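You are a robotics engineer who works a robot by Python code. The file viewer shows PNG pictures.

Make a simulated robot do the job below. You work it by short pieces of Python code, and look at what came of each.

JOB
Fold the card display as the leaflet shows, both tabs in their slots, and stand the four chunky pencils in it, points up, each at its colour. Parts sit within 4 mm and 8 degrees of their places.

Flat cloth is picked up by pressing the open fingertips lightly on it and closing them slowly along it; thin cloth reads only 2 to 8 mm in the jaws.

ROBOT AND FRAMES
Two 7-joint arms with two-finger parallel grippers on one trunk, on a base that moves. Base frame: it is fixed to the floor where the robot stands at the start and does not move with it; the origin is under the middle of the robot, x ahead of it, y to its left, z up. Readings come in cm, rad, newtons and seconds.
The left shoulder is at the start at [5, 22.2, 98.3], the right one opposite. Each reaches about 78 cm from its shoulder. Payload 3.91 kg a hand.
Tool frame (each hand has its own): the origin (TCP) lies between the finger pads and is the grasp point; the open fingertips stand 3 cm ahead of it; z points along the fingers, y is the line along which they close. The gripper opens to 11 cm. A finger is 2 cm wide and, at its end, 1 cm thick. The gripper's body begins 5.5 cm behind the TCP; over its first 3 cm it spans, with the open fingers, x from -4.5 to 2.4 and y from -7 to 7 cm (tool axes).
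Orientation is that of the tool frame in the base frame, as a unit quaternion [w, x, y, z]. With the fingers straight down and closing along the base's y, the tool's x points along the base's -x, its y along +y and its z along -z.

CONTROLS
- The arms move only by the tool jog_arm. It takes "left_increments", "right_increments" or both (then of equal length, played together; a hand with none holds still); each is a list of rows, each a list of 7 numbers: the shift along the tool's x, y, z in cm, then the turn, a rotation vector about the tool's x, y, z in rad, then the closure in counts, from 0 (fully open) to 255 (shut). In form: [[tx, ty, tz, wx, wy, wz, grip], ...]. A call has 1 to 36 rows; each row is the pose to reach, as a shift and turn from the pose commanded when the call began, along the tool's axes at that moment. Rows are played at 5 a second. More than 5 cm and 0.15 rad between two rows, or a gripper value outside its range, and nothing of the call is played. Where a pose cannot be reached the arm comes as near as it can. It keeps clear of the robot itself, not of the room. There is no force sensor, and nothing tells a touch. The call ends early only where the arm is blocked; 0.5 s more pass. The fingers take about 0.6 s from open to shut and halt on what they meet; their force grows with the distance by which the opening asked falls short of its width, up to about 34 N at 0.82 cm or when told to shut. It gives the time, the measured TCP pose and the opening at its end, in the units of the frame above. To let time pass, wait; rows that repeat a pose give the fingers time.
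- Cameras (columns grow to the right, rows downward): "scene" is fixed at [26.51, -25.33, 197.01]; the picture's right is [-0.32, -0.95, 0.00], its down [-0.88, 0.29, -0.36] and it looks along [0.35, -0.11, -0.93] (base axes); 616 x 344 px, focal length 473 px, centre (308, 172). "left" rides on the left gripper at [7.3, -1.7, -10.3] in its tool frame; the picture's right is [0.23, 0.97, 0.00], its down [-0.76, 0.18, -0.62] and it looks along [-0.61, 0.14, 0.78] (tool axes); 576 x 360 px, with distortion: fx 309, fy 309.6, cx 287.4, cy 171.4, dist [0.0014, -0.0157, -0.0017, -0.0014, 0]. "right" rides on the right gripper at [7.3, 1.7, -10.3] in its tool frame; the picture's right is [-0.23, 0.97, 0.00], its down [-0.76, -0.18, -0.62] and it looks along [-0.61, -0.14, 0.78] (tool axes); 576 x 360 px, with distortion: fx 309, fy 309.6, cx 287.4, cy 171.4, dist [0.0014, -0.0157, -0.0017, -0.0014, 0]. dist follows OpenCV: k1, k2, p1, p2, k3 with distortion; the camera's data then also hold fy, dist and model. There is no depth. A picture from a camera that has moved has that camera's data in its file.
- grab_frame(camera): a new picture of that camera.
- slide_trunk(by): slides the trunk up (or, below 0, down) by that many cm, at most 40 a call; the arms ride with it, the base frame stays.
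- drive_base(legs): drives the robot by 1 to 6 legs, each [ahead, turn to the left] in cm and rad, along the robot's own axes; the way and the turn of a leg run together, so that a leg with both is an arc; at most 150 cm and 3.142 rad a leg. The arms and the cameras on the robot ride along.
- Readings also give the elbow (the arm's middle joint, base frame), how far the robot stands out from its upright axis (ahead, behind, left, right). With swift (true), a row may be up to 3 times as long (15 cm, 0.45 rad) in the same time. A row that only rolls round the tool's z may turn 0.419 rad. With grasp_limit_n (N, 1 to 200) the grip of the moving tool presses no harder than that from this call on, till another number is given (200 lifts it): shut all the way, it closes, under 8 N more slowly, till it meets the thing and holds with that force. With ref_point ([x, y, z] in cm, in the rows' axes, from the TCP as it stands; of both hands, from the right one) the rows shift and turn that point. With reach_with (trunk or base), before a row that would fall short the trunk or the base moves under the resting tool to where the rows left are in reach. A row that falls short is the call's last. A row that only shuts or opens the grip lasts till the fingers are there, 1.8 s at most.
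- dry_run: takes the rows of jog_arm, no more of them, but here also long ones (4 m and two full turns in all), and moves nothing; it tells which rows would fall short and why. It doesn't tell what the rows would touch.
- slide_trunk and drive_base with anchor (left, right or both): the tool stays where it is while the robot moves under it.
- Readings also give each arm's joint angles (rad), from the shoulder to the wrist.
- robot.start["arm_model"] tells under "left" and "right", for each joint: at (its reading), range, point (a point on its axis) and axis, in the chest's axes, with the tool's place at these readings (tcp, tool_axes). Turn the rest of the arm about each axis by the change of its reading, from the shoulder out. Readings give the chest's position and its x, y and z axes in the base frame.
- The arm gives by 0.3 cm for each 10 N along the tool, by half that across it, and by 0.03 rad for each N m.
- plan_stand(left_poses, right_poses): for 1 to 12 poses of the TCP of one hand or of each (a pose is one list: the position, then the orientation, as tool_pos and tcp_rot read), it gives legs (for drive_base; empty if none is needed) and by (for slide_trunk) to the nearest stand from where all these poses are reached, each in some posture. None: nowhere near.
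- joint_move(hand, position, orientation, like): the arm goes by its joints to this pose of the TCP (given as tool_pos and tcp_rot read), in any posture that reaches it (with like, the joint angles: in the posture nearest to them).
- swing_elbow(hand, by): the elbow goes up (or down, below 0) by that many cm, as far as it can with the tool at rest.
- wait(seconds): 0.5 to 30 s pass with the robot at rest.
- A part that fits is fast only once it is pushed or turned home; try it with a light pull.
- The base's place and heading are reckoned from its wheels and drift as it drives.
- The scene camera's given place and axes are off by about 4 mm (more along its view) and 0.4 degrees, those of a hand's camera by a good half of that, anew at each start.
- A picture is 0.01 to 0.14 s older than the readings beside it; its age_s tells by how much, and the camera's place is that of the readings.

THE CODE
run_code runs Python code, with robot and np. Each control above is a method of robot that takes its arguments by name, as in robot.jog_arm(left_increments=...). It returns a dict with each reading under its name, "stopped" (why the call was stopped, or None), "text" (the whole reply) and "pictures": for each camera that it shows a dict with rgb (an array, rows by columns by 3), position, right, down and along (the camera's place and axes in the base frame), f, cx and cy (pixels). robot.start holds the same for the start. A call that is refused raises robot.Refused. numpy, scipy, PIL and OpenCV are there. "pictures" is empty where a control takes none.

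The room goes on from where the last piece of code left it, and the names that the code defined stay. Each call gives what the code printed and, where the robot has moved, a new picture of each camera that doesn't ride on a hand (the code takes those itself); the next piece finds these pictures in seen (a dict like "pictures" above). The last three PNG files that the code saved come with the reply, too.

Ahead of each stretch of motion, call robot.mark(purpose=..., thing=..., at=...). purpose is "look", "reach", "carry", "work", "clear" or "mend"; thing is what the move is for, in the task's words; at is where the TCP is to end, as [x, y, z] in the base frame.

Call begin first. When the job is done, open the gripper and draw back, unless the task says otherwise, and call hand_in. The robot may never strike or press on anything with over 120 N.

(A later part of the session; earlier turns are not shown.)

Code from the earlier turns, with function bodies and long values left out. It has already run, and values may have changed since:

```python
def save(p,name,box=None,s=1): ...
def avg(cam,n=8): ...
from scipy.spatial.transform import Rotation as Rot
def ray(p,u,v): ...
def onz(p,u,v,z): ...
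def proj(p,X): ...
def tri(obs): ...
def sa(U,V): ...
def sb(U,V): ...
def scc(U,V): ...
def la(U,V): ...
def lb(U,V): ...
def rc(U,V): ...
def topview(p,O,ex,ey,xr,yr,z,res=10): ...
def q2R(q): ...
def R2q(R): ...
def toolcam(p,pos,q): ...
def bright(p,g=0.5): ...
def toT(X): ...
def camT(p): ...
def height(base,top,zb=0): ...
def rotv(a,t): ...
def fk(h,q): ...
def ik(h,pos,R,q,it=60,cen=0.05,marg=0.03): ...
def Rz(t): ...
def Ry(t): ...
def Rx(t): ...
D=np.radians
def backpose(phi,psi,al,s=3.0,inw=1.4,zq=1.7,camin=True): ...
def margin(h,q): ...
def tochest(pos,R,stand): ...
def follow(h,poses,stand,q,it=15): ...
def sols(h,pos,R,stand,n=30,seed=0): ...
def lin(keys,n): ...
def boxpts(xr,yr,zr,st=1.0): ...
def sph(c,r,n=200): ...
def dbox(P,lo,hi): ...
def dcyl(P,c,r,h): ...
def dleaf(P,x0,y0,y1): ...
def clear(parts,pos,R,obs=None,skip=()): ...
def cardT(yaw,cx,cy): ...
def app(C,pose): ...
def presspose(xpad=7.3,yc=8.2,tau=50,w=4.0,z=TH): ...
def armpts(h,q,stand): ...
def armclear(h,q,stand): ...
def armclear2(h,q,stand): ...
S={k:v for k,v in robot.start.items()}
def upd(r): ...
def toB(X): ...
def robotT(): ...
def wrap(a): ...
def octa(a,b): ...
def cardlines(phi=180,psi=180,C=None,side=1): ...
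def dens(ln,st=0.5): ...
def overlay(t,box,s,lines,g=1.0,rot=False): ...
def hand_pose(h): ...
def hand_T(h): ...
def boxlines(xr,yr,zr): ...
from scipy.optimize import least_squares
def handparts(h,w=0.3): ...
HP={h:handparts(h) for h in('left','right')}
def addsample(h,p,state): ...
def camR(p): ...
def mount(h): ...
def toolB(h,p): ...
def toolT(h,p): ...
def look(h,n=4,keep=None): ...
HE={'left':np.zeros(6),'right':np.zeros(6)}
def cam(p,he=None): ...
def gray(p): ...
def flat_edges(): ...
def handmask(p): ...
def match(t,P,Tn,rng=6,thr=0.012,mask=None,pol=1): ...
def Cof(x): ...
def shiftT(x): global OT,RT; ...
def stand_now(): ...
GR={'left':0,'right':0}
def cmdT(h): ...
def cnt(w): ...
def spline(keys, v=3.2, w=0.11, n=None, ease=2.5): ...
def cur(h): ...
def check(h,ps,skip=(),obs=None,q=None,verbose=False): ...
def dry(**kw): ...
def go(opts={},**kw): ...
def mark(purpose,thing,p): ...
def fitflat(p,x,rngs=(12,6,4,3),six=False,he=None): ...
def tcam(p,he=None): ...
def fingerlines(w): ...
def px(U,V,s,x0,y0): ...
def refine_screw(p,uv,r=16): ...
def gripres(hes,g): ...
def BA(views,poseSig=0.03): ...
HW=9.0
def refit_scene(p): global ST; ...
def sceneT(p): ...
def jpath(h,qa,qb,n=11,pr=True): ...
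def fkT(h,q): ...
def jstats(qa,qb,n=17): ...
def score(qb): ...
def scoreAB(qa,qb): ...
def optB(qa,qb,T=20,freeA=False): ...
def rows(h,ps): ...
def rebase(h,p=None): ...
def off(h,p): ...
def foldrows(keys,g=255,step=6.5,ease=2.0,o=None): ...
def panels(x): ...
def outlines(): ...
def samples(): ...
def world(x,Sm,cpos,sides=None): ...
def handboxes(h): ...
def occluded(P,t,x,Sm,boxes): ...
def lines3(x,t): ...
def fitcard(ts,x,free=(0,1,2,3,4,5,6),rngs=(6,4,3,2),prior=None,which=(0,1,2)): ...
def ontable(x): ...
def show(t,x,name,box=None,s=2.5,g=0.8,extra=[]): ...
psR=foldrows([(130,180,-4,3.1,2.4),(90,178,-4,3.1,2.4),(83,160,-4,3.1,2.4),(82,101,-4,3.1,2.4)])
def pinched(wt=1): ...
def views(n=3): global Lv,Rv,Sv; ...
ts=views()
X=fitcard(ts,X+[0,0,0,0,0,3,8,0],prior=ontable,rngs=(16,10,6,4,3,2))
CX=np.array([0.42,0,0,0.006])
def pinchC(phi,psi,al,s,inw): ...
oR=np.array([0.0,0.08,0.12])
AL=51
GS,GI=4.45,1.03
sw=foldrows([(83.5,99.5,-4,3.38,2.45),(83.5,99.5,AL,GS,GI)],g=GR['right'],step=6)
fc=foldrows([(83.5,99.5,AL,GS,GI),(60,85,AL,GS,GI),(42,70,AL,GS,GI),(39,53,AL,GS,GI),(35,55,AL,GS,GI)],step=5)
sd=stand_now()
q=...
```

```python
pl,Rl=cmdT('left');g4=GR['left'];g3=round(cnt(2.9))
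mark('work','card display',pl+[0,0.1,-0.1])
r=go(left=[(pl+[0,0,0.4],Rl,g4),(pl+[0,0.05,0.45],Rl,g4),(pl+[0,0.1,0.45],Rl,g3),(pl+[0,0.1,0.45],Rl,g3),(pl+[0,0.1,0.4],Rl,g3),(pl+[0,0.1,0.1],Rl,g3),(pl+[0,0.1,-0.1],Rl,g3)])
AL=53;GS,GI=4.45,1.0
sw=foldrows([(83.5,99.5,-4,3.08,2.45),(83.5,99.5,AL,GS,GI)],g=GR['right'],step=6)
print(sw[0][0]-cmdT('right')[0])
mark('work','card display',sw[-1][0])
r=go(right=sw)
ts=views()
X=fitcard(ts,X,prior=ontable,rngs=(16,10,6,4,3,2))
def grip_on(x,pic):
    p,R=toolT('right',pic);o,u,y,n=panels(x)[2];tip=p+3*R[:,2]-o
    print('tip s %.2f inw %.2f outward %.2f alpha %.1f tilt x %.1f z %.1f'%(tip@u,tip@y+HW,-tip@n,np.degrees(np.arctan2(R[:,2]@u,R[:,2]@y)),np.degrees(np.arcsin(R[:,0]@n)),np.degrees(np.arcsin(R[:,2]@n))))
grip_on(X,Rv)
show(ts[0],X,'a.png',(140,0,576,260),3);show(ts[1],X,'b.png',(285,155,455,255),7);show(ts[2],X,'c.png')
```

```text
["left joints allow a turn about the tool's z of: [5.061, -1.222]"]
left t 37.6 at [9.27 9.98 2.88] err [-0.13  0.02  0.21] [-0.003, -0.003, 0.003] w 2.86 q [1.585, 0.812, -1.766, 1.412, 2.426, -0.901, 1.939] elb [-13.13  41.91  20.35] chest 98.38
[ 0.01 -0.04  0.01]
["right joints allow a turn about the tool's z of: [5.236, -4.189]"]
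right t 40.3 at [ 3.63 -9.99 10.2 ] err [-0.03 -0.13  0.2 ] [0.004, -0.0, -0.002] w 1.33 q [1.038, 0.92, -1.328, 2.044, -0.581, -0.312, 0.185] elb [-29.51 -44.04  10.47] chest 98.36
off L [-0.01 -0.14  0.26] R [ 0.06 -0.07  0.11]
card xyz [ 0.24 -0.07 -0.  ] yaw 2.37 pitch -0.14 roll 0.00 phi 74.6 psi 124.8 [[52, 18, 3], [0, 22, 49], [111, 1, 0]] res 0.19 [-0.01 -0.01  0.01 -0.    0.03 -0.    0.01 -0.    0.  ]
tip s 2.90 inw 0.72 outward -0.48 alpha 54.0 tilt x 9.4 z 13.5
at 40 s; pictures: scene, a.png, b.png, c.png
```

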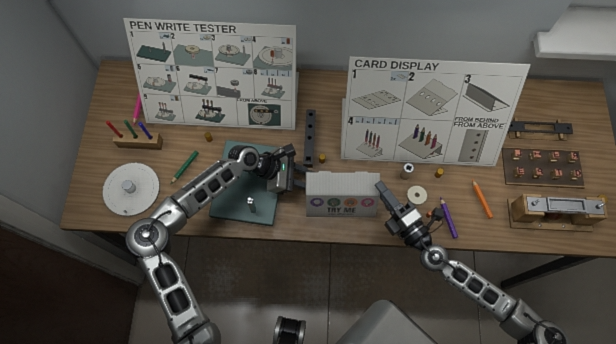

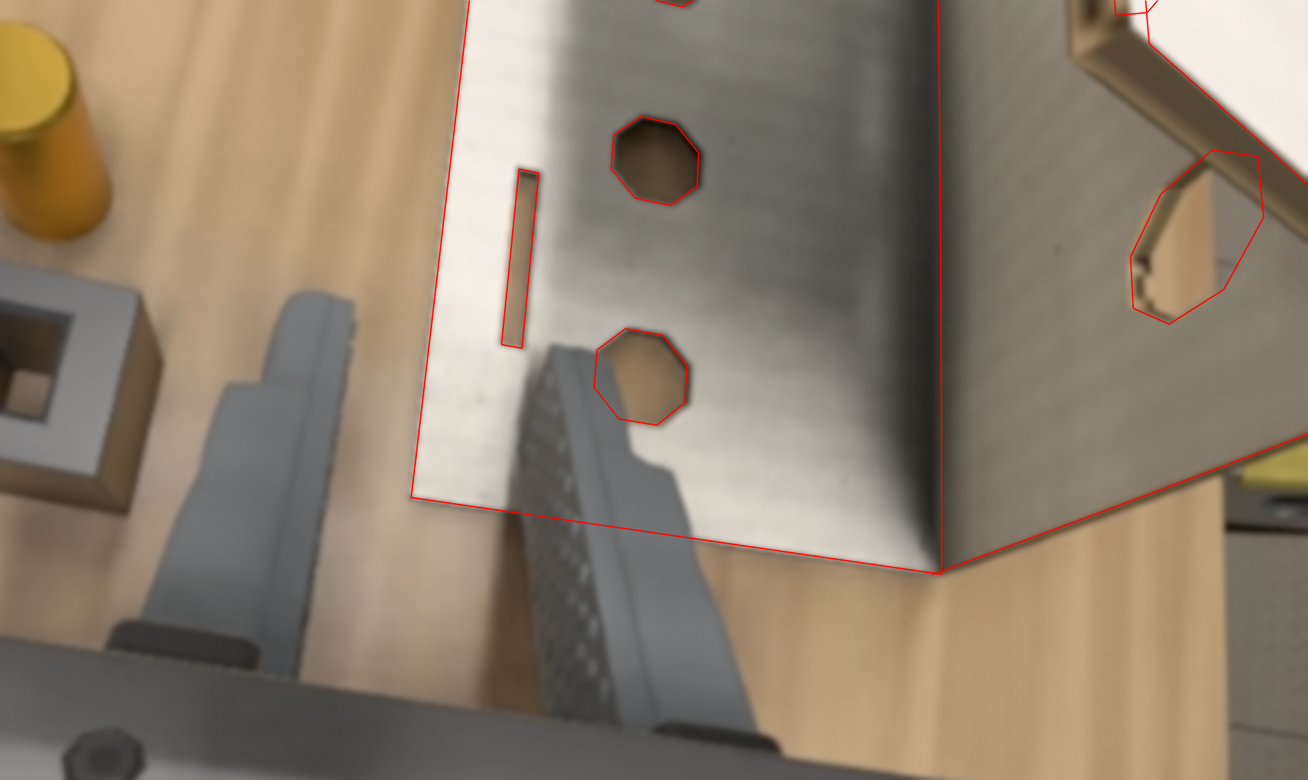

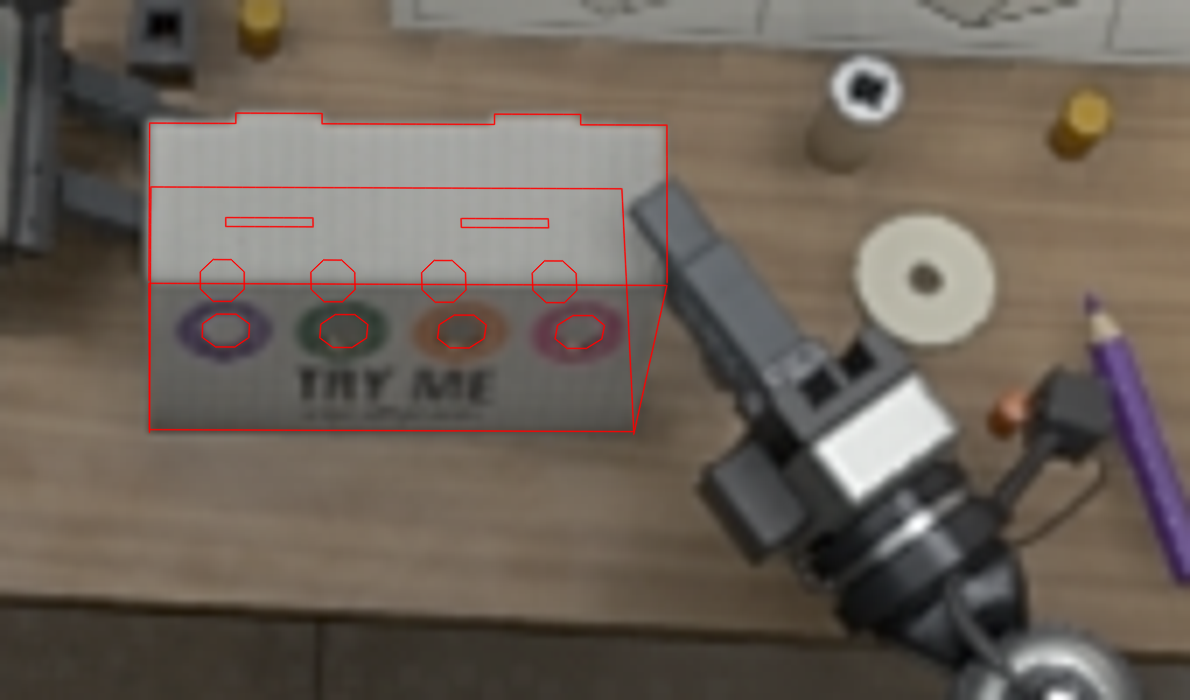

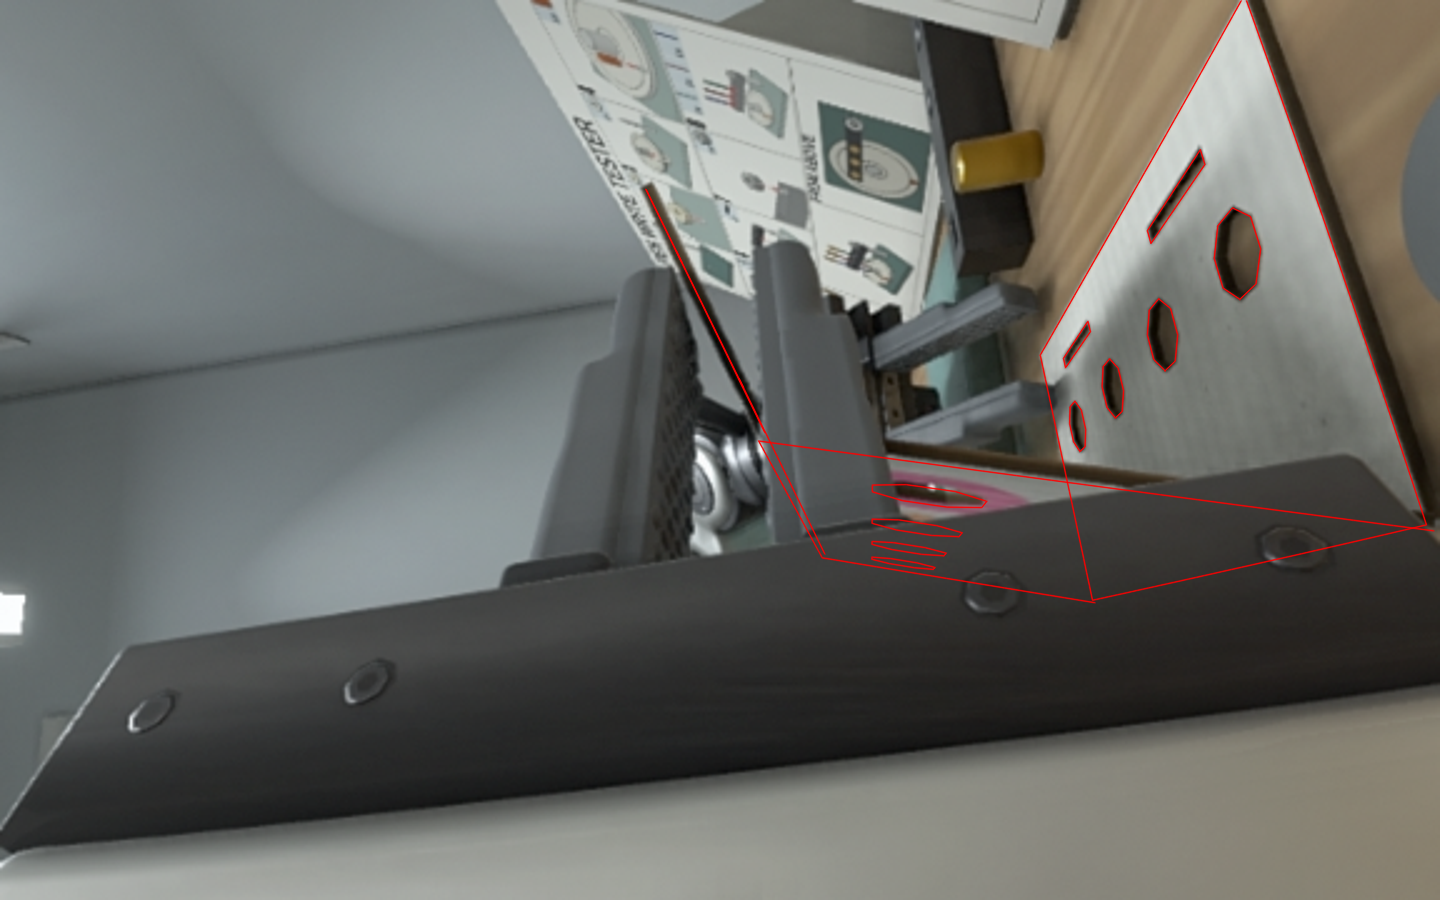

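```python
pl,Rl=cmdT('left');g3=GR['left'];g4=round(cnt(3.9))
mark('mend','card display',pl)
r=go(left=[(pl+[0,0,0.5],Rl,g3),(pl+[0,0,0.55],Rl,g3),(pl+[0,0,0.55],Rl,g4),(pl+[0,0,0.55],Rl,g4),(pl+[0,0,0.5],Rl,g4),(pl+[0,0,0.2],Rl,g4),(pl,Rl,g4)])
pr,Rr=cmdT('right')
ps=spline([cur('right'),(pr+[2.3,0.45,0.1],Rr,GR['right'])],v=0.6)
check('right',ps,skip=('fing',))
mark('mend','card display',ps[-1][0])
r=go(right=ps)
ts=views()
X=fitcard(ts,X+[0,0,0,0,0,-4,5,0],prior=ontable,rngs=(16,10,6,4,3,2));grip_on(X,Rv)
def leftfinger(x):
    p,R=toolT('left',Lv);o,u,y,n=panels(x)[0];c=p+R@np.array([-1,S['left_grip_width']/2,3])-o;print('left pad corner on base x %.2f y %.2f z %.2f'%(c@u,c@y,c@n))
leftfinger(X)
show(ts[0],X,'a.png',(140,0,576,260),3);show(ts[1],X,'b.png',(285,155,455,255),7);show(ts[2],X,'c.png')
```

```text
["left joints allow a turn about the tool's z of: [5.061, -1.222]"]
left t 42.2 at [9.28 9.94 2.89] err [-0.12 -0.01  0.22] [-0.004, -0.007, 0.003] w 3.88 q [1.58, 0.812, -1.761, 1.414, 2.423, -0.897, 1.936] elb [-13.25  41.84  20.31] chest 98.37
right 7 rows; hand (2.0, 'body', 'table') @ 0 arm (np.float64(9.6), 'table', 27) ikerr 0.00 marg 0.48 q [ 1.05  0.85 -1.32  1.95 -0.56 -0.27  0.16]
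["right joints allow a turn about the tool's z of: [5.236, -4.189]"]
right t 43.9 at [ 5.97 -9.51 10.12] err [ 0.01 -0.09  0.02] [0.002, 0.002, 0.003] w 1.34 q [1.065, 0.857, -1.326, 1.951, -0.567, -0.274, 0.18] elb [-27.63 -42.9   10.41] chest 98.36
off L [-0.15 -0.19  0.28] R [0.01 0.05 0.14]
card xyz [ 0.62 -0.39  0.11] yaw 5.58 pitch -0.35 roll 0.00 phi 69.7 psi 127.9 [[51, 18, 7], [0, 28, 47], [90, 0, 0]] res 0.24 [-0.01 -0.02  0.    0.    0.01  0.    0.01  0.    0.01]
tip s 3.66 inw 1.14 outward -0.37 alpha 57.2 tilt x 7.7 z 12.8
left pad corner on base x 7.50 y 7.79 z 0.00
at 44 s; pictures: scene, a.png, b.png, c.png
```

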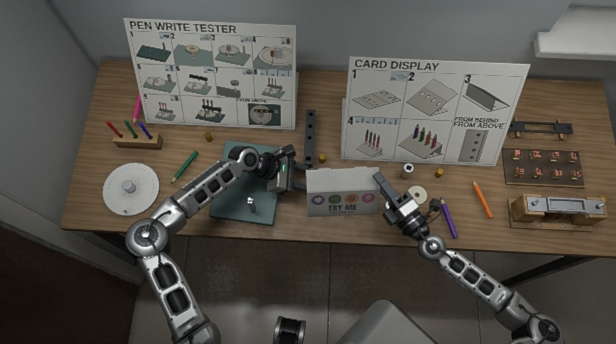

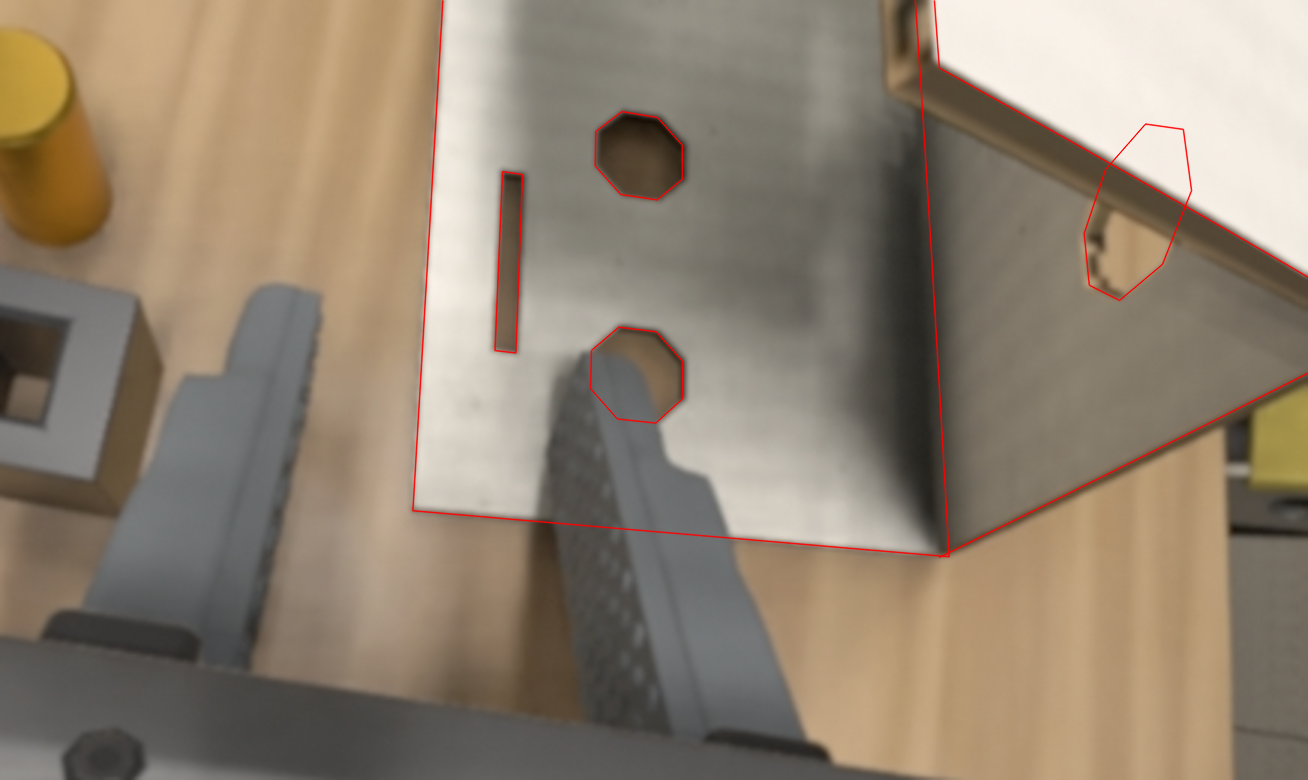

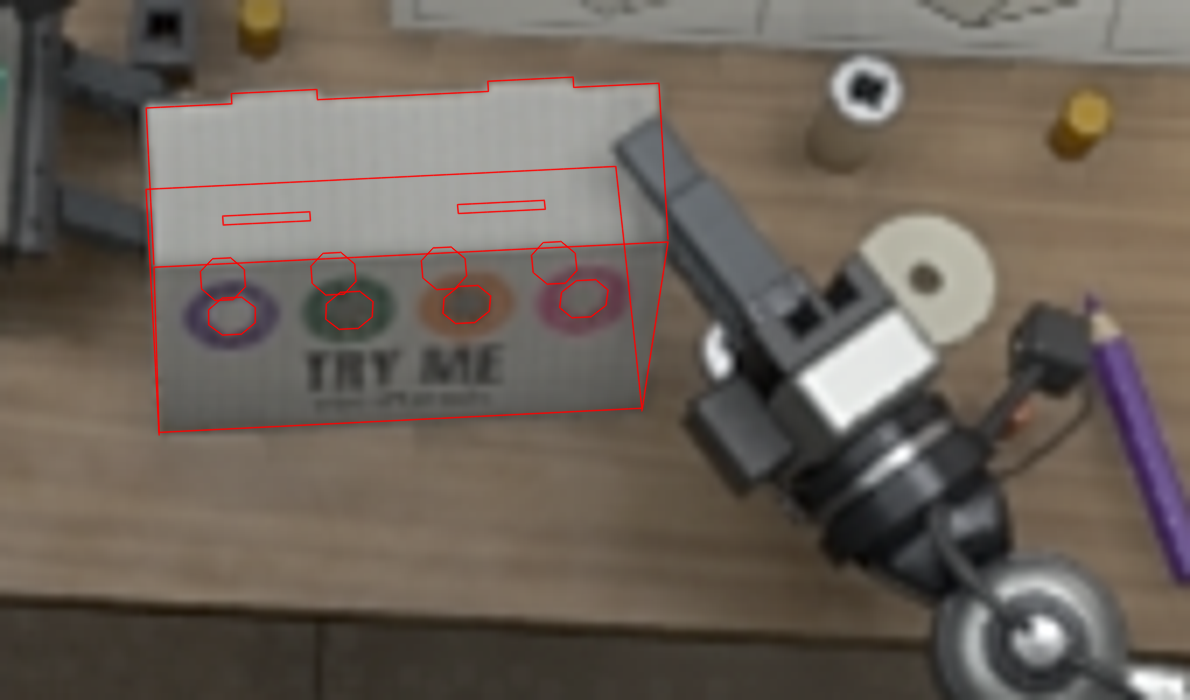

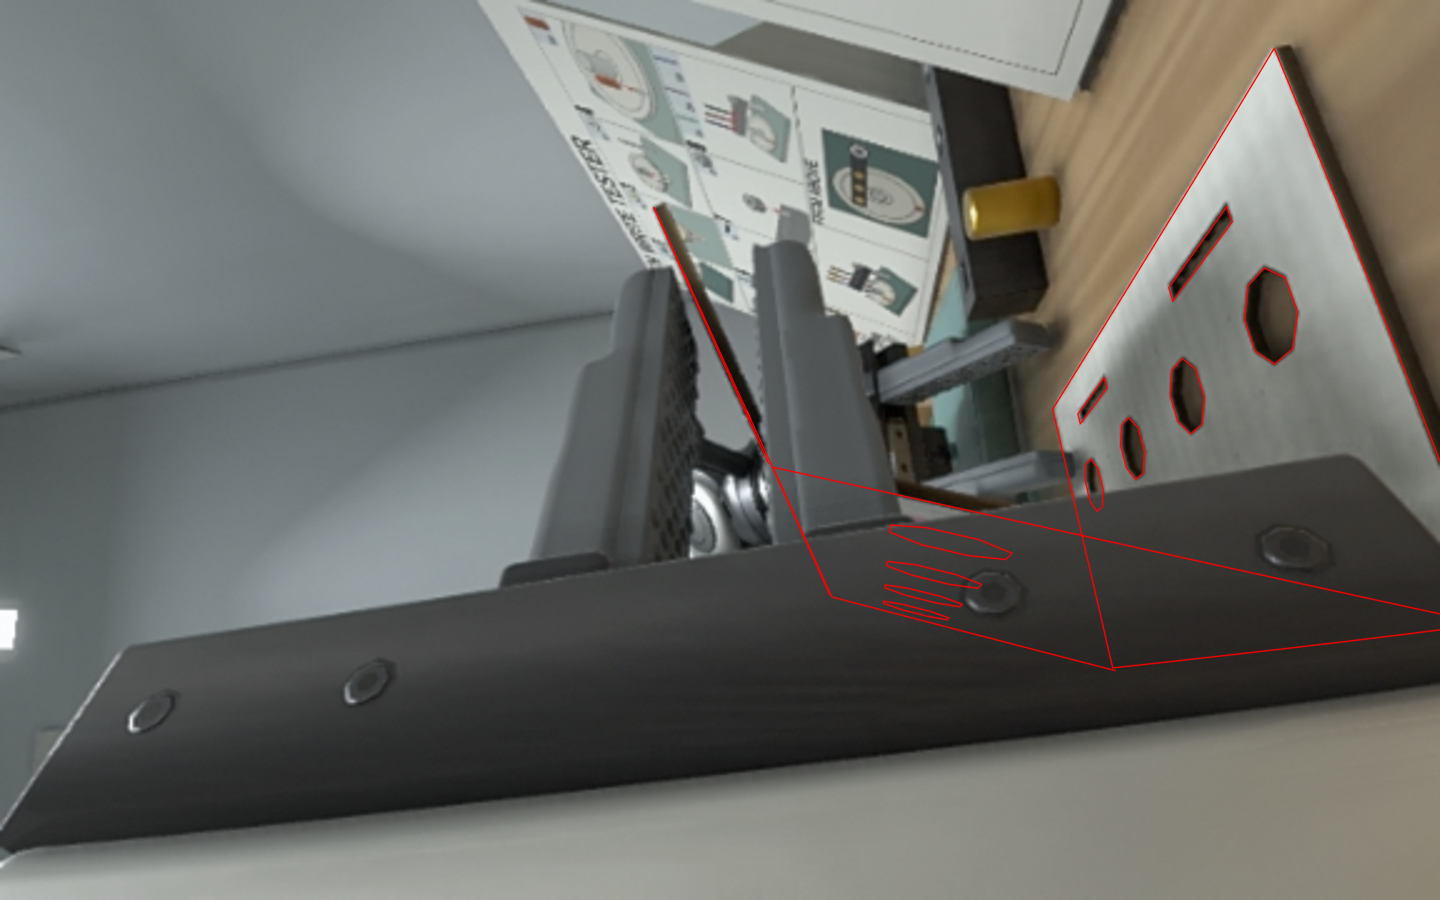

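```python
pr,Rr=cmdT('right');tip=pr+3*Rr[:,2];o,u,y,n=panels(X)[2]
Rn=rotv(Rr[:,1],D(7)*np.sign(np.cross(Rr[:,1],Rr[:,2])@y))@Rr
print(np.degrees(np.arctan2(Rn[:,2]@u,Rn[:,2]@y)))
uh=u.copy();uh[2]=0.15;uh/=np.linalg.norm(uh)
ps=spline([cur('right'),(tip+1.05*uh-0.2*y-3*Rn[:,2],Rn,GR['right'])],v=0.5,w=0.05)
check('right',ps,skip=('fing',))
mark('mend','card display',ps[-1][0])
r=go(right=ps)
ts=views()
X=fitcard(ts,X,prior=ontable,rngs=(10,6,4,3,2));grip_on(X,Rv);leftfinger(X)
show(ts[0],X,'a.png',(140,0,576,260),3);show(ts[1],X,'b.png',(285,155,455,255),7);show(ts[2],X,'c.png')
```

```text
50.23472182385594
right 6 rows; hand (1.7, 'body', 'ring') @ 4 arm (np.float64(9.5), 'table', 27) ikerr 0.00 marg 0.57 q [ 1.    0.82 -1.2   1.83 -0.62 -0.01  0.21]
["right joints allow a turn about the tool's z of: [5.061, -4.189]"]
right t 45.6 at [ 7.22 -9.82 10.25] err [-0.03 -0.03 -0.03] [0.009, -0.005, 0.005] w 1.34 q [0.977, 0.82, -1.168, 1.826, -0.635, -0.002, 0.209] elb [-28.05 -42.22   8.78] chest 98.36
off L [-0.15 -0.17  0.26] R [ 0.   -0.14  0.01]
card xyz [ 1.71 -1.18 -0.13] yaw 10.72 pitch -0.72 roll 0.00 phi 72.9 psi 120.8 [[13, 3, 0], [6, 19, 47], [102, 0, 0]] res 0.17 [-0.    0.    0.   -0.    0.02 -0.    0.   -0.02 -0.01]
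tip s 3.60 inw 1.04 outward -0.01 alpha 55.7 tilt x 6.0 z 9.1
left pad corner on base x 7.24 y 8.08 z 0.18
at 46 s; pictures: scene, a.png, b.png, c.png
```

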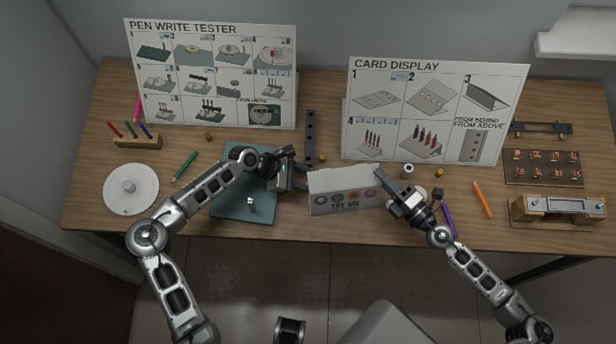

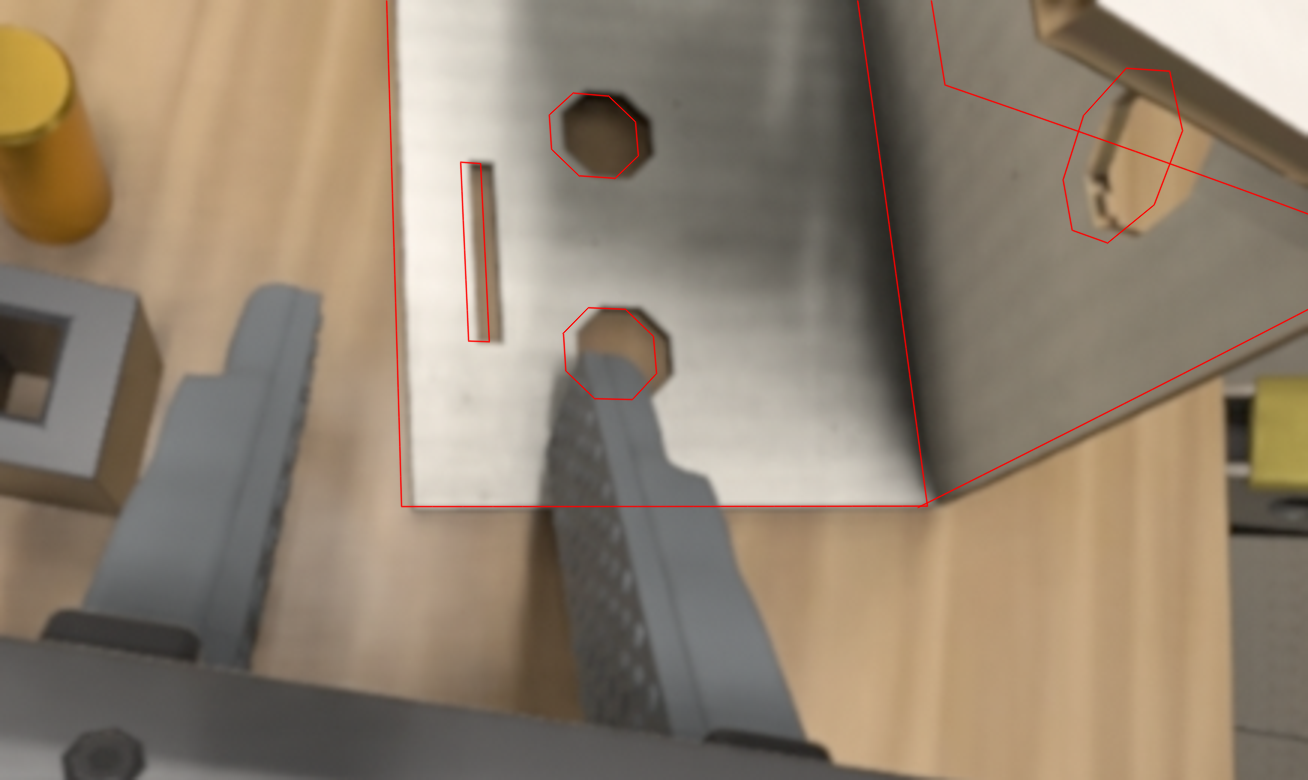

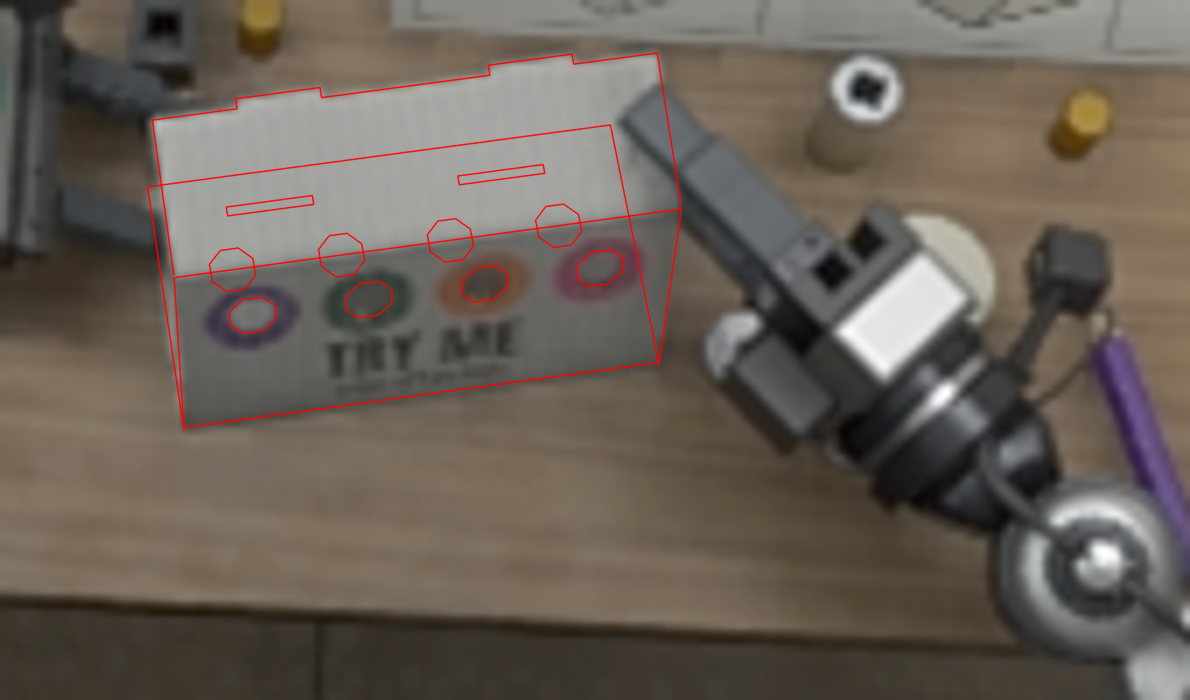

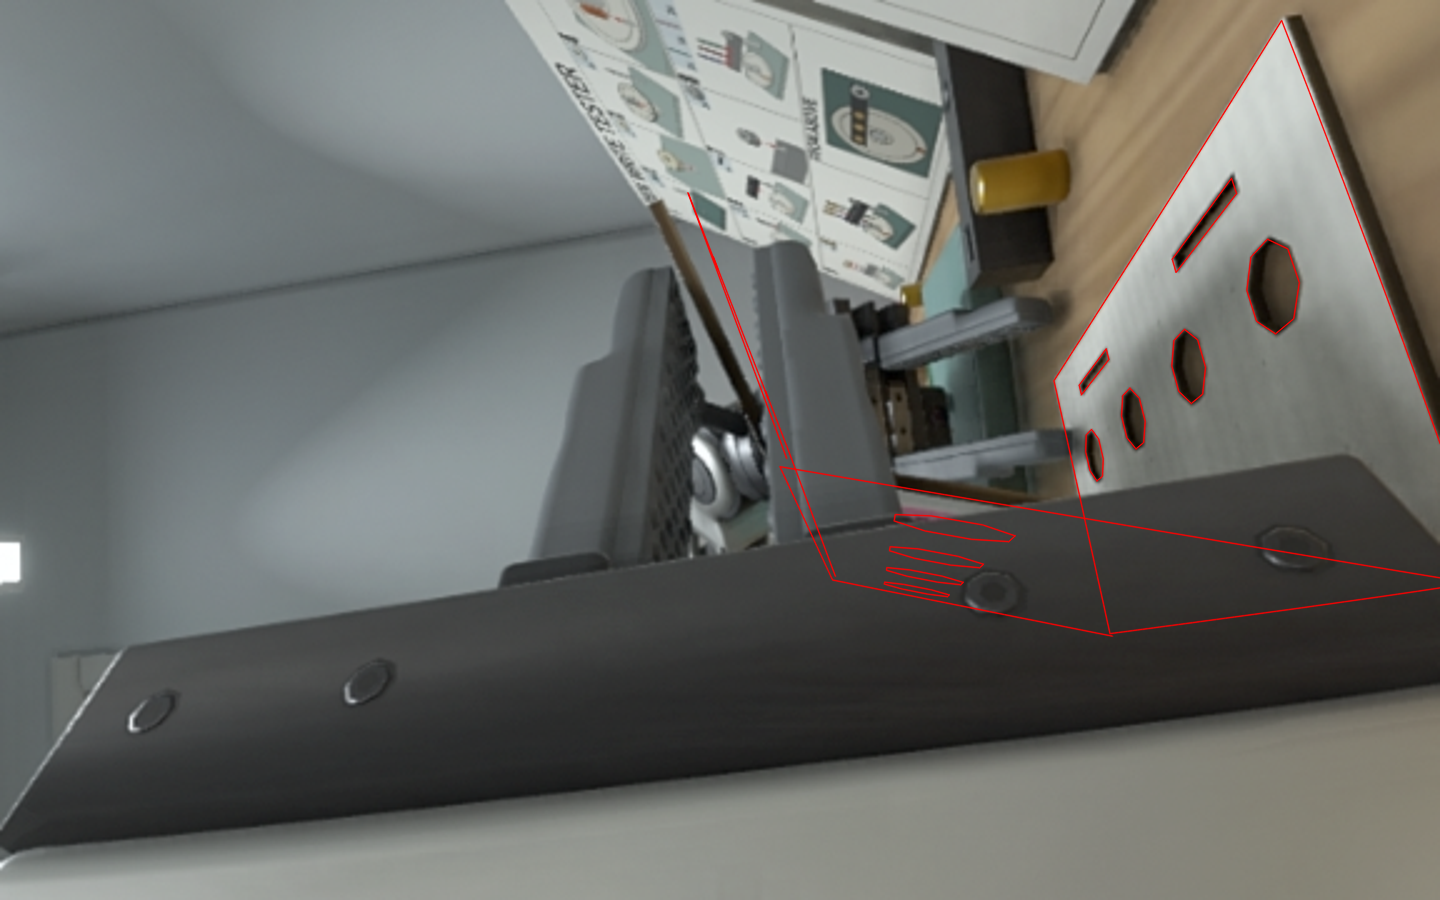

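```python
X=fitcard(ts,[1.45,-1.1,0,D(10.5),0,70.5,127.5],prior=ontable,rngs=(5,4,3,2));grip_on(X,Rv);leftfinger(X)
show(ts[0],X,'a.png',(140,0,576,260),2.5);show(ts[2],X,'c.png',None,2)
pr,Rr=cmdT('right');o,u,y,n=panels(X)[2];corner=pr+Rr@np.array([1,0,3.])
for da in(8,11,14):
    Rn=rotv(Rr[:,1],D(da)*np.sign(np.cross(Rr[:,1],Rr[:,2])@y))@Rr;pn=corner-0.2*y-Rn@np.array([1,0,3.])
    tip=pn+3*Rn[:,2]-o;a=np.arctan2(Rn[:,2]@u,Rn[:,2]@y);s_,i_=tip@u,tip@y+HW
    print(da,'alpha %.1f s %.2f inw %.2f crossing %.2f'%(np.degrees(a),s_,i_,s_-np.cos(a)-(i_+np.sin(a))*np.tan(a)),clear(handparts('right',1.3),pn,Rn,skip=('fing',)))
```

```text
card xyz [ 1.71 -1.18 -0.13] yaw 10.75 pitch -0.77 roll 0.00 phi 73.1 psi 125.0 [[13, 3, 3], [6, 19, 47], [99, 0, 0]] res 0.18 [-0.   -0.    0.01  0.    0.02 -0.    0.   -0.01 -0.01]
tip s 3.62 inw 1.04 outward -0.30 alpha 55.2 tilt x 8.4 z 12.8
left pad corner on base x 7.25 y 8.08 z 0.18
8 alpha 47.2 s 3.53 inw 0.88 crossing 1.10 (2.1, 'body', 'disc')
11 alpha 44.2 s 3.49 inw 0.85 crossing 1.27 (1.8, 'body', 'disc')
14 alpha 41.2 s 3.46 inw 0.81 crossing 1.42 (1.7, 'body', 'disc')
at 46 s; pictures: a.png, c.png
```

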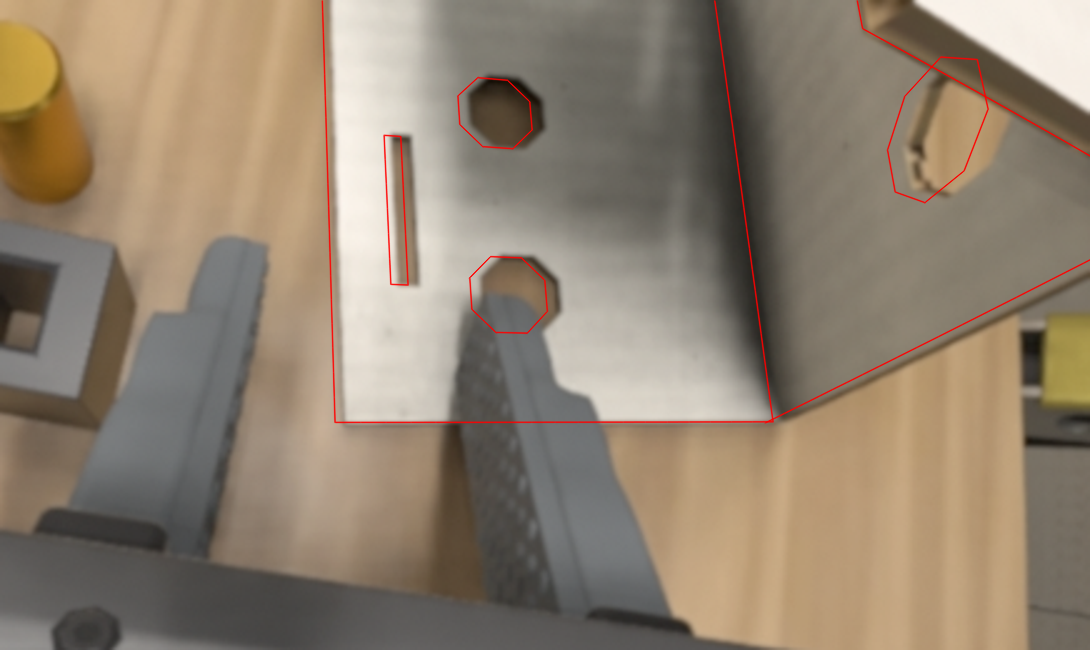

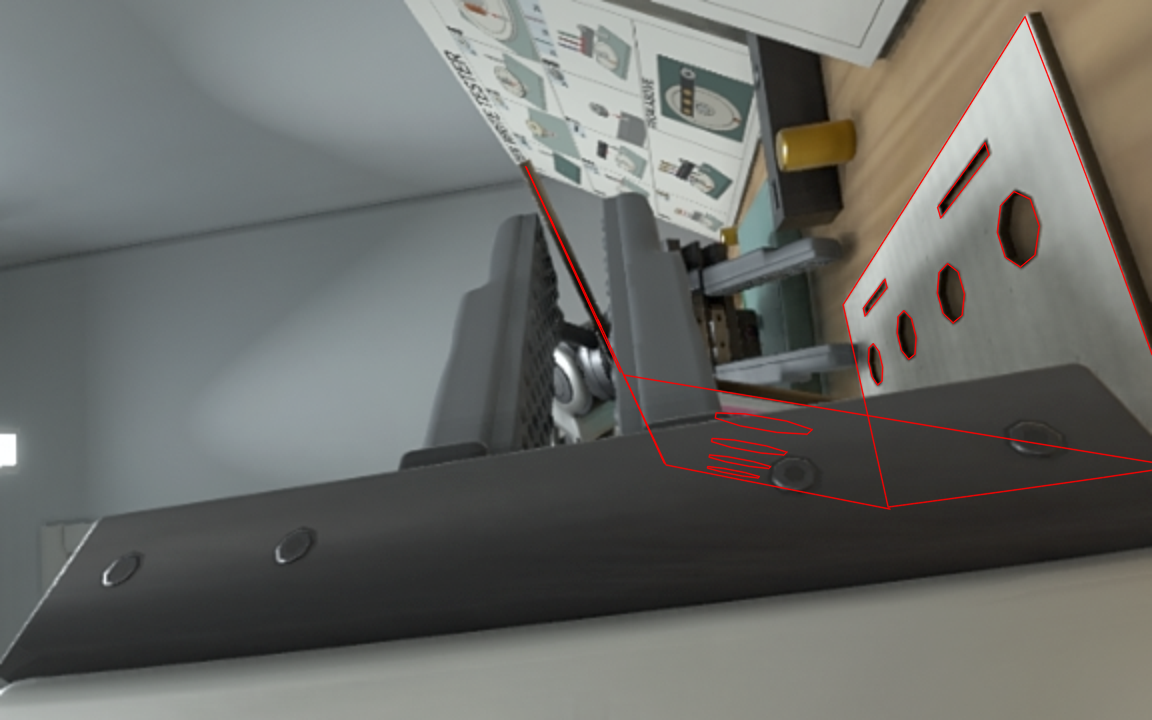

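```python
def adj(t,d):
    t=dict(t);c=np.array([5,0,4.]);Rr_=Rot.from_rotvec(d[3:]).as_matrix()
    t['position']=t['position']+d[:3];t['right'],t['down'],t['along']=(Rr_@camR(t)).T;return t
def fitcard(ts,x,free=(0,1,2,3,4,5,6),rngs=(8,6,4,3,2),prior=None,which=(0,1,2)):
    global ADJ,TA
    x=np.array(list(x)+[0]*(8-len(x)),float);Sm=samples();Sm=Sm[np.isin(Sm[:,0],which)];boxes=handboxes('left')+handboxes('right');free=list(free);x0=x.copy()
    dv=np.zeros((len(ts),6));sg=np.array([[.08]*3+[.004]*3 if 'dist' in t else [.04]*3+[1e-4]*3 for t in ts]);nf=len(free)
    for rng_ in rngs:
        M=[]
        for t0,d in zip(ts,dv):
            t=adj(t0,d);P,T,sd_=world(x,Sm,t['position']);hc='dist' in t
            ok,m_,n_=match(t,P,T,rng=rng_ if hc else max(1.5,rng_/3),thr=0.01);ok&=~occluded(P,t,x,Sm,boxes)
            for i,(o,u,y,n) in enumerate(panels(x)):
                v=t['position']-o-4*u
                if abs(v@n)/np.linalg.norm(v)<0.05: ok&=Sm[:,0]!=i
            M.append((t0,Sm[ok],m_[ok],n_[ok],sd_))
        def f(z):
            xx=x.copy();xx[free]=z[:nf];res=[];d=z[nf:].reshape(-1,6)
            for j,(t,s_,m_,n_,sd_) in enumerate(M):
                if len(s_):
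                    e=((proj(adj(t,d[j]),world(xx,s_,t['position'],sd_)[0])-m_)*n_).sum(1)*(1.5 if 'dist' in t else 3)
                    res+=list(np.sign(e)*np.sqrt(2*(np.sqrt(1+e*e)-1)))
            res+=list((d/sg).ravel())+list((xx-x0)[free]/np.array([3,3,3,.5,.5,60,60,.1])[free])
            if prior:res+=list(prior(xx))
            return np.array(res)
        r=least_squares(f,np.r_[x[free],dv.ravel()],x_scale='jac',max_nfev=25);x[free]=r.x[:nf];dv=r.x[nf:].reshape(-1,6)
    ADJ=dv;TA=[adj(t,d) for t,d in zip(ts,dv)]
    print('card xyz',x[:3],'yaw %.2f pitch %.2f roll %.2f phi %.1f psi %.1f'%(np.degrees(x[3]),np.degrees(x[4]),np.degrees(x[7]),x[5],x[6]),[np.bincount(m_[1][:,0].astype(int),minlength=3).tolist() for m_ in M],'res %.2f'%np.median(np.abs(r.fun)));print('adj',dv.round(3).tolist())
    return x
def hand_adj(i):
    h=TA[i]['hand'];tm,Rm=mount(h);R=camR(TA[i])@(Rot.from_rotvec(HE[h][3:]).as_matrix()@Rm).T
    return TA[i]['position']-R@(tm+HE[h][:3]),R
def grip_on(x,pic=None):
    p,R=hand_adj(2);o,u,y,n=panels(x)[2];tip=p+3*R[:,2]-o;a=np.arctan2(R[:,2]@u,R[:,2]@y);s_,i_=tip@u,tip@y+HW
    print('tip s %.2f inw %.2f outward %.2f alpha %.1f tilt x %.1f z %.1f crossing %.2f'%(s_,i_,-tip@n,np.degrees(a),np.degrees(np.arcsin(R[:,0]@n)),np.degrees(np.arcsin(R[:,2]@n)),s_-np.cos(a)-(i_+np.sin(a))*np.tan(a)))
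    return np.degrees(a),s_,i_
def leftfinger(x):
    p,R=hand_adj(0);o,u,y,n=panels(x)[0];c=p+R@np.array([-1,S['left_grip_width']/2,3])-o;print('left pad corner on base x %.2f y %.2f z %.2f'%(c@u,c@y,c@n));return c+o
X=fitcard(ts,[1.5,-1.1,0,D(10.5),0,72.5,126.5],prior=ontable,rngs=(8,8,6,4,3,2));grip_on(X);leftfinger(X)
show(TA[0],X,'a.png',(140,0,576,260),2.5);show(TA[2],X,'c.png',None,2)
```

```text
card xyz [ 1.63 -1.16 -0.06] yaw 10.73 pitch -0.39 roll 0.00 phi 73.1 psi 124.4 [[51, 16, 4], [7, 22, 47], [99, 0, 0]] res 0.27
adj [[0.079, -0.025, -0.02, 0.004, -0.002, -0.001], [-0.01, -0.033, -0.002, -0.0, 0.0, -0.0], [-0.041, 0.157, -0.029, 0.001, 0.001, 0.001]]
tip s 3.61 inw 1.17 outward -0.32 alpha 55.3 tilt x 8.0 z 12.0 crossing 0.17
left pad corner on base x 7.43 y 8.06 z 0.11
at 46 s; pictures: a.png, c.png
```

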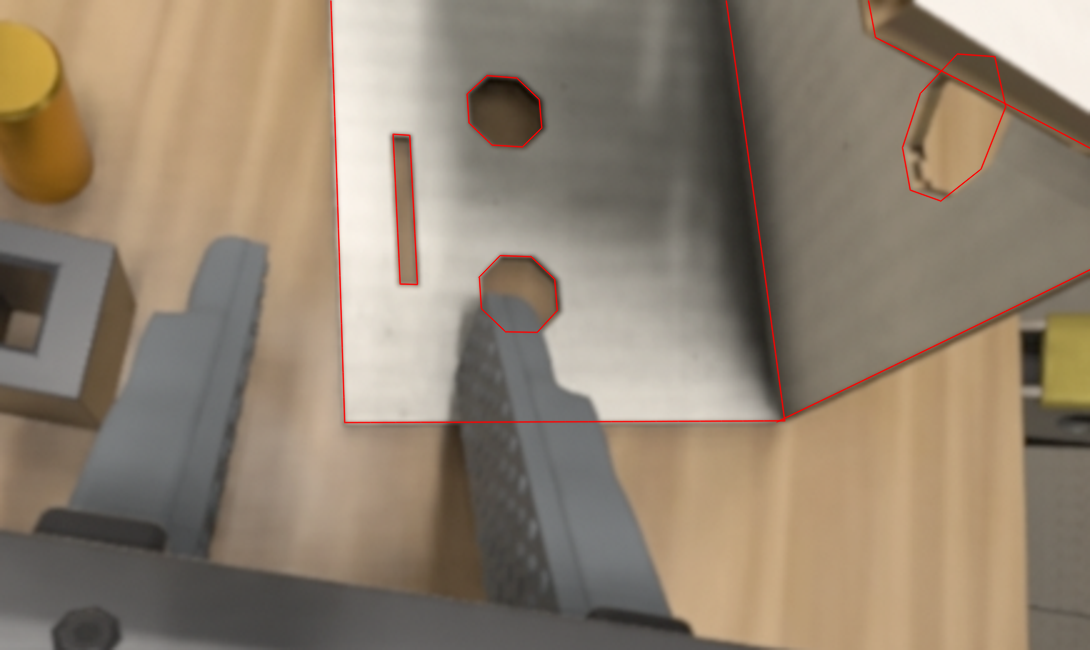

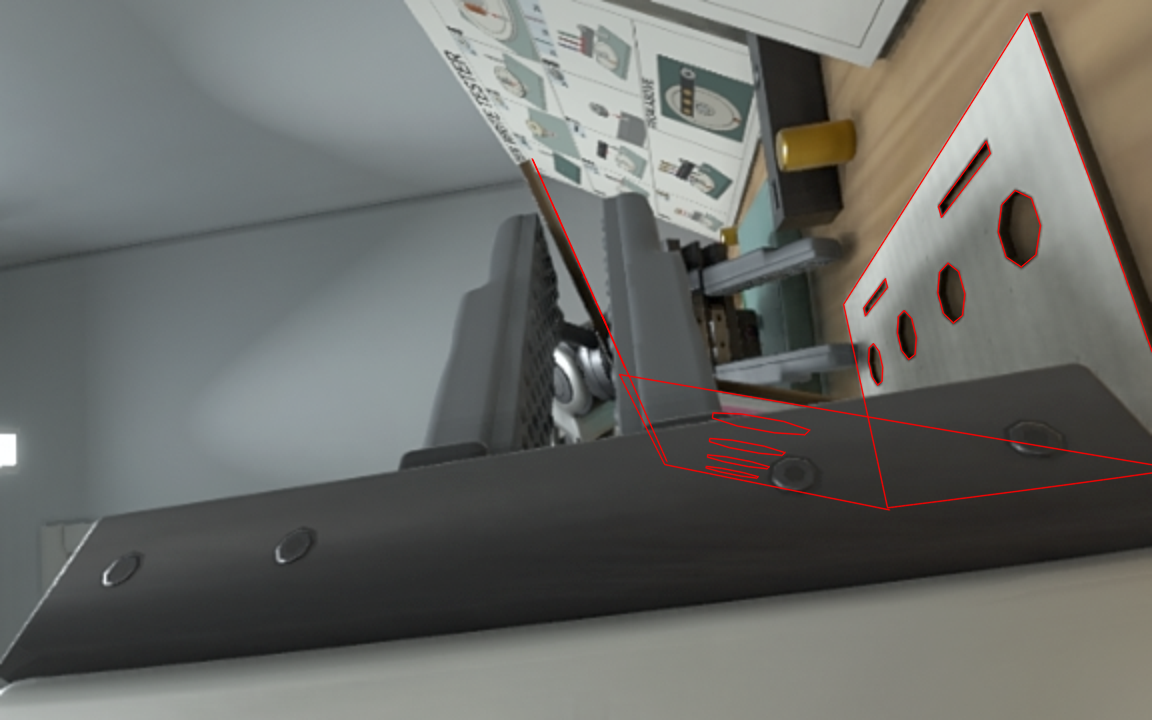

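```python
PIV=np.array([7.0,8.1,0]);PW=Cof(X[:4])[0]+Cof(X[:4])[1]@PIV;PW[2]=0;print(PW)
def cardAt(yaw): c=PW-Rz(D(yaw))@PIV;return np.array([c[0],c[1],0,D(yaw)])
for al in(39,42,45):
    out=[]
    for yaw in(0,-3,-6,-9):
        CX=cardAt(yaw);out.append((yaw,clear(handparts('right',1.0),*pinchC(35,55,al,3.5,0.85),skip=('fing',))))
    print(al,out)
print(cardAt(0),cardAt(-3))
```

```text
[7.  8.1 0. ]
39 [(0, (-0.1, 'body', 'tube')), (-3, (-0.1, 'body', 'tube')), (-6, (-0.1, 'body', 'tube')), (-9, (1.1, 'body', 'tube'))]
42 [(0, (0.4, 'body', 'tube')), (-3, (0.4, 'body', 'tube')), (-6, (0.4, 'body', 'tube')), (-9, (1.2, 'body', 'tube'))]
45 [(0, (0.8, 'body', 'tube')), (-3, (0.8, 'body', 'tube')), (-6, (0.8, 'body', 'tube')), (-9, (1.3, 'body', 'tube'))]
[-0.  0.  0.  0.] [-0.42  0.38  0.   -0.05]
at 46 s; pictures: none, as the robot has not moved
```

```python
pr,Rr=cmdT('right');o,u,y,n=panels(X)[2];corner=pr+Rr@np.array([1,0,3.])
Rn=rotv(Rr[:,1],D(11.5)*np.sign(np.cross(Rr[:,1],Rr[:,2])@y))@Rr;pn=corner-0.38*y-Rn@np.array([1,0,3.])
ps=spline([cur('right'),(pn,Rn,GR['right'])],v=0.5,w=0.07);check('right',ps,skip=('fing',))
mark('mend','card display',pn)
r=go(right=ps)
ts=views()
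X=fitcard(ts,X,prior=ontable,rngs=(14,10,8,6,4,3,2));grip_on(X);leftfinger(X)
show(TA[0],X,'a.png',(140,0,576,260),2.5);show(TA[1],X,'b.png',(285,155,455,255),7);show(TA[2],X,'c.png',None,2)
```

```text
right 6 rows; hand (1.7, 'body', 'ring') @ 0 arm (np.float64(9.4), 'table', 24) ikerr 0.00 marg 0.70 q [ 0.93  0.77 -1.02  1.66 -0.61  0.38  0.15]
["right joints allow a turn about the tool's z of: [4.189, -3.491]"]
right t 47.8 at [  7.7  -10.74  10.4 ] err [ 0.04 -0.03  0.1 ] [0.006, -0.002, 0.002] w 1.34 q [0.929, 0.771, -1.019, 1.653, -0.593, 0.384, 0.14] elb [-27.47 -40.79   7.45] chest 98.36
off L [-0.15 -0.19  0.25] R [ 0.11 -0.09  0.08]
card xyz [ 1.69 -1.25 -0.  ] yaw 11.36 pitch -0.06 roll 0.00 phi 72.8 psi 124.9 [[52, 17, 3], [7, 31, 50], [114, 0, 0]] res 0.31
adj [[0.058, -0.007, -0.027, 0.002, -0.002, -0.0], [-0.001, -0.03, -0.01, -0.0, 0.0, -0.0], [-0.053, 0.126, -0.067, -0.001, 0.004, -0.001]]
tip s 3.34 inw 0.68 outward -0.27 alpha 44.4 tilt x 10.1 z 10.7 crossing 1.28
left pad corner on base x 7.45 y 8.05 z 0.09
at 48 s; pictures: scene, a.png, b.png, c.png
```

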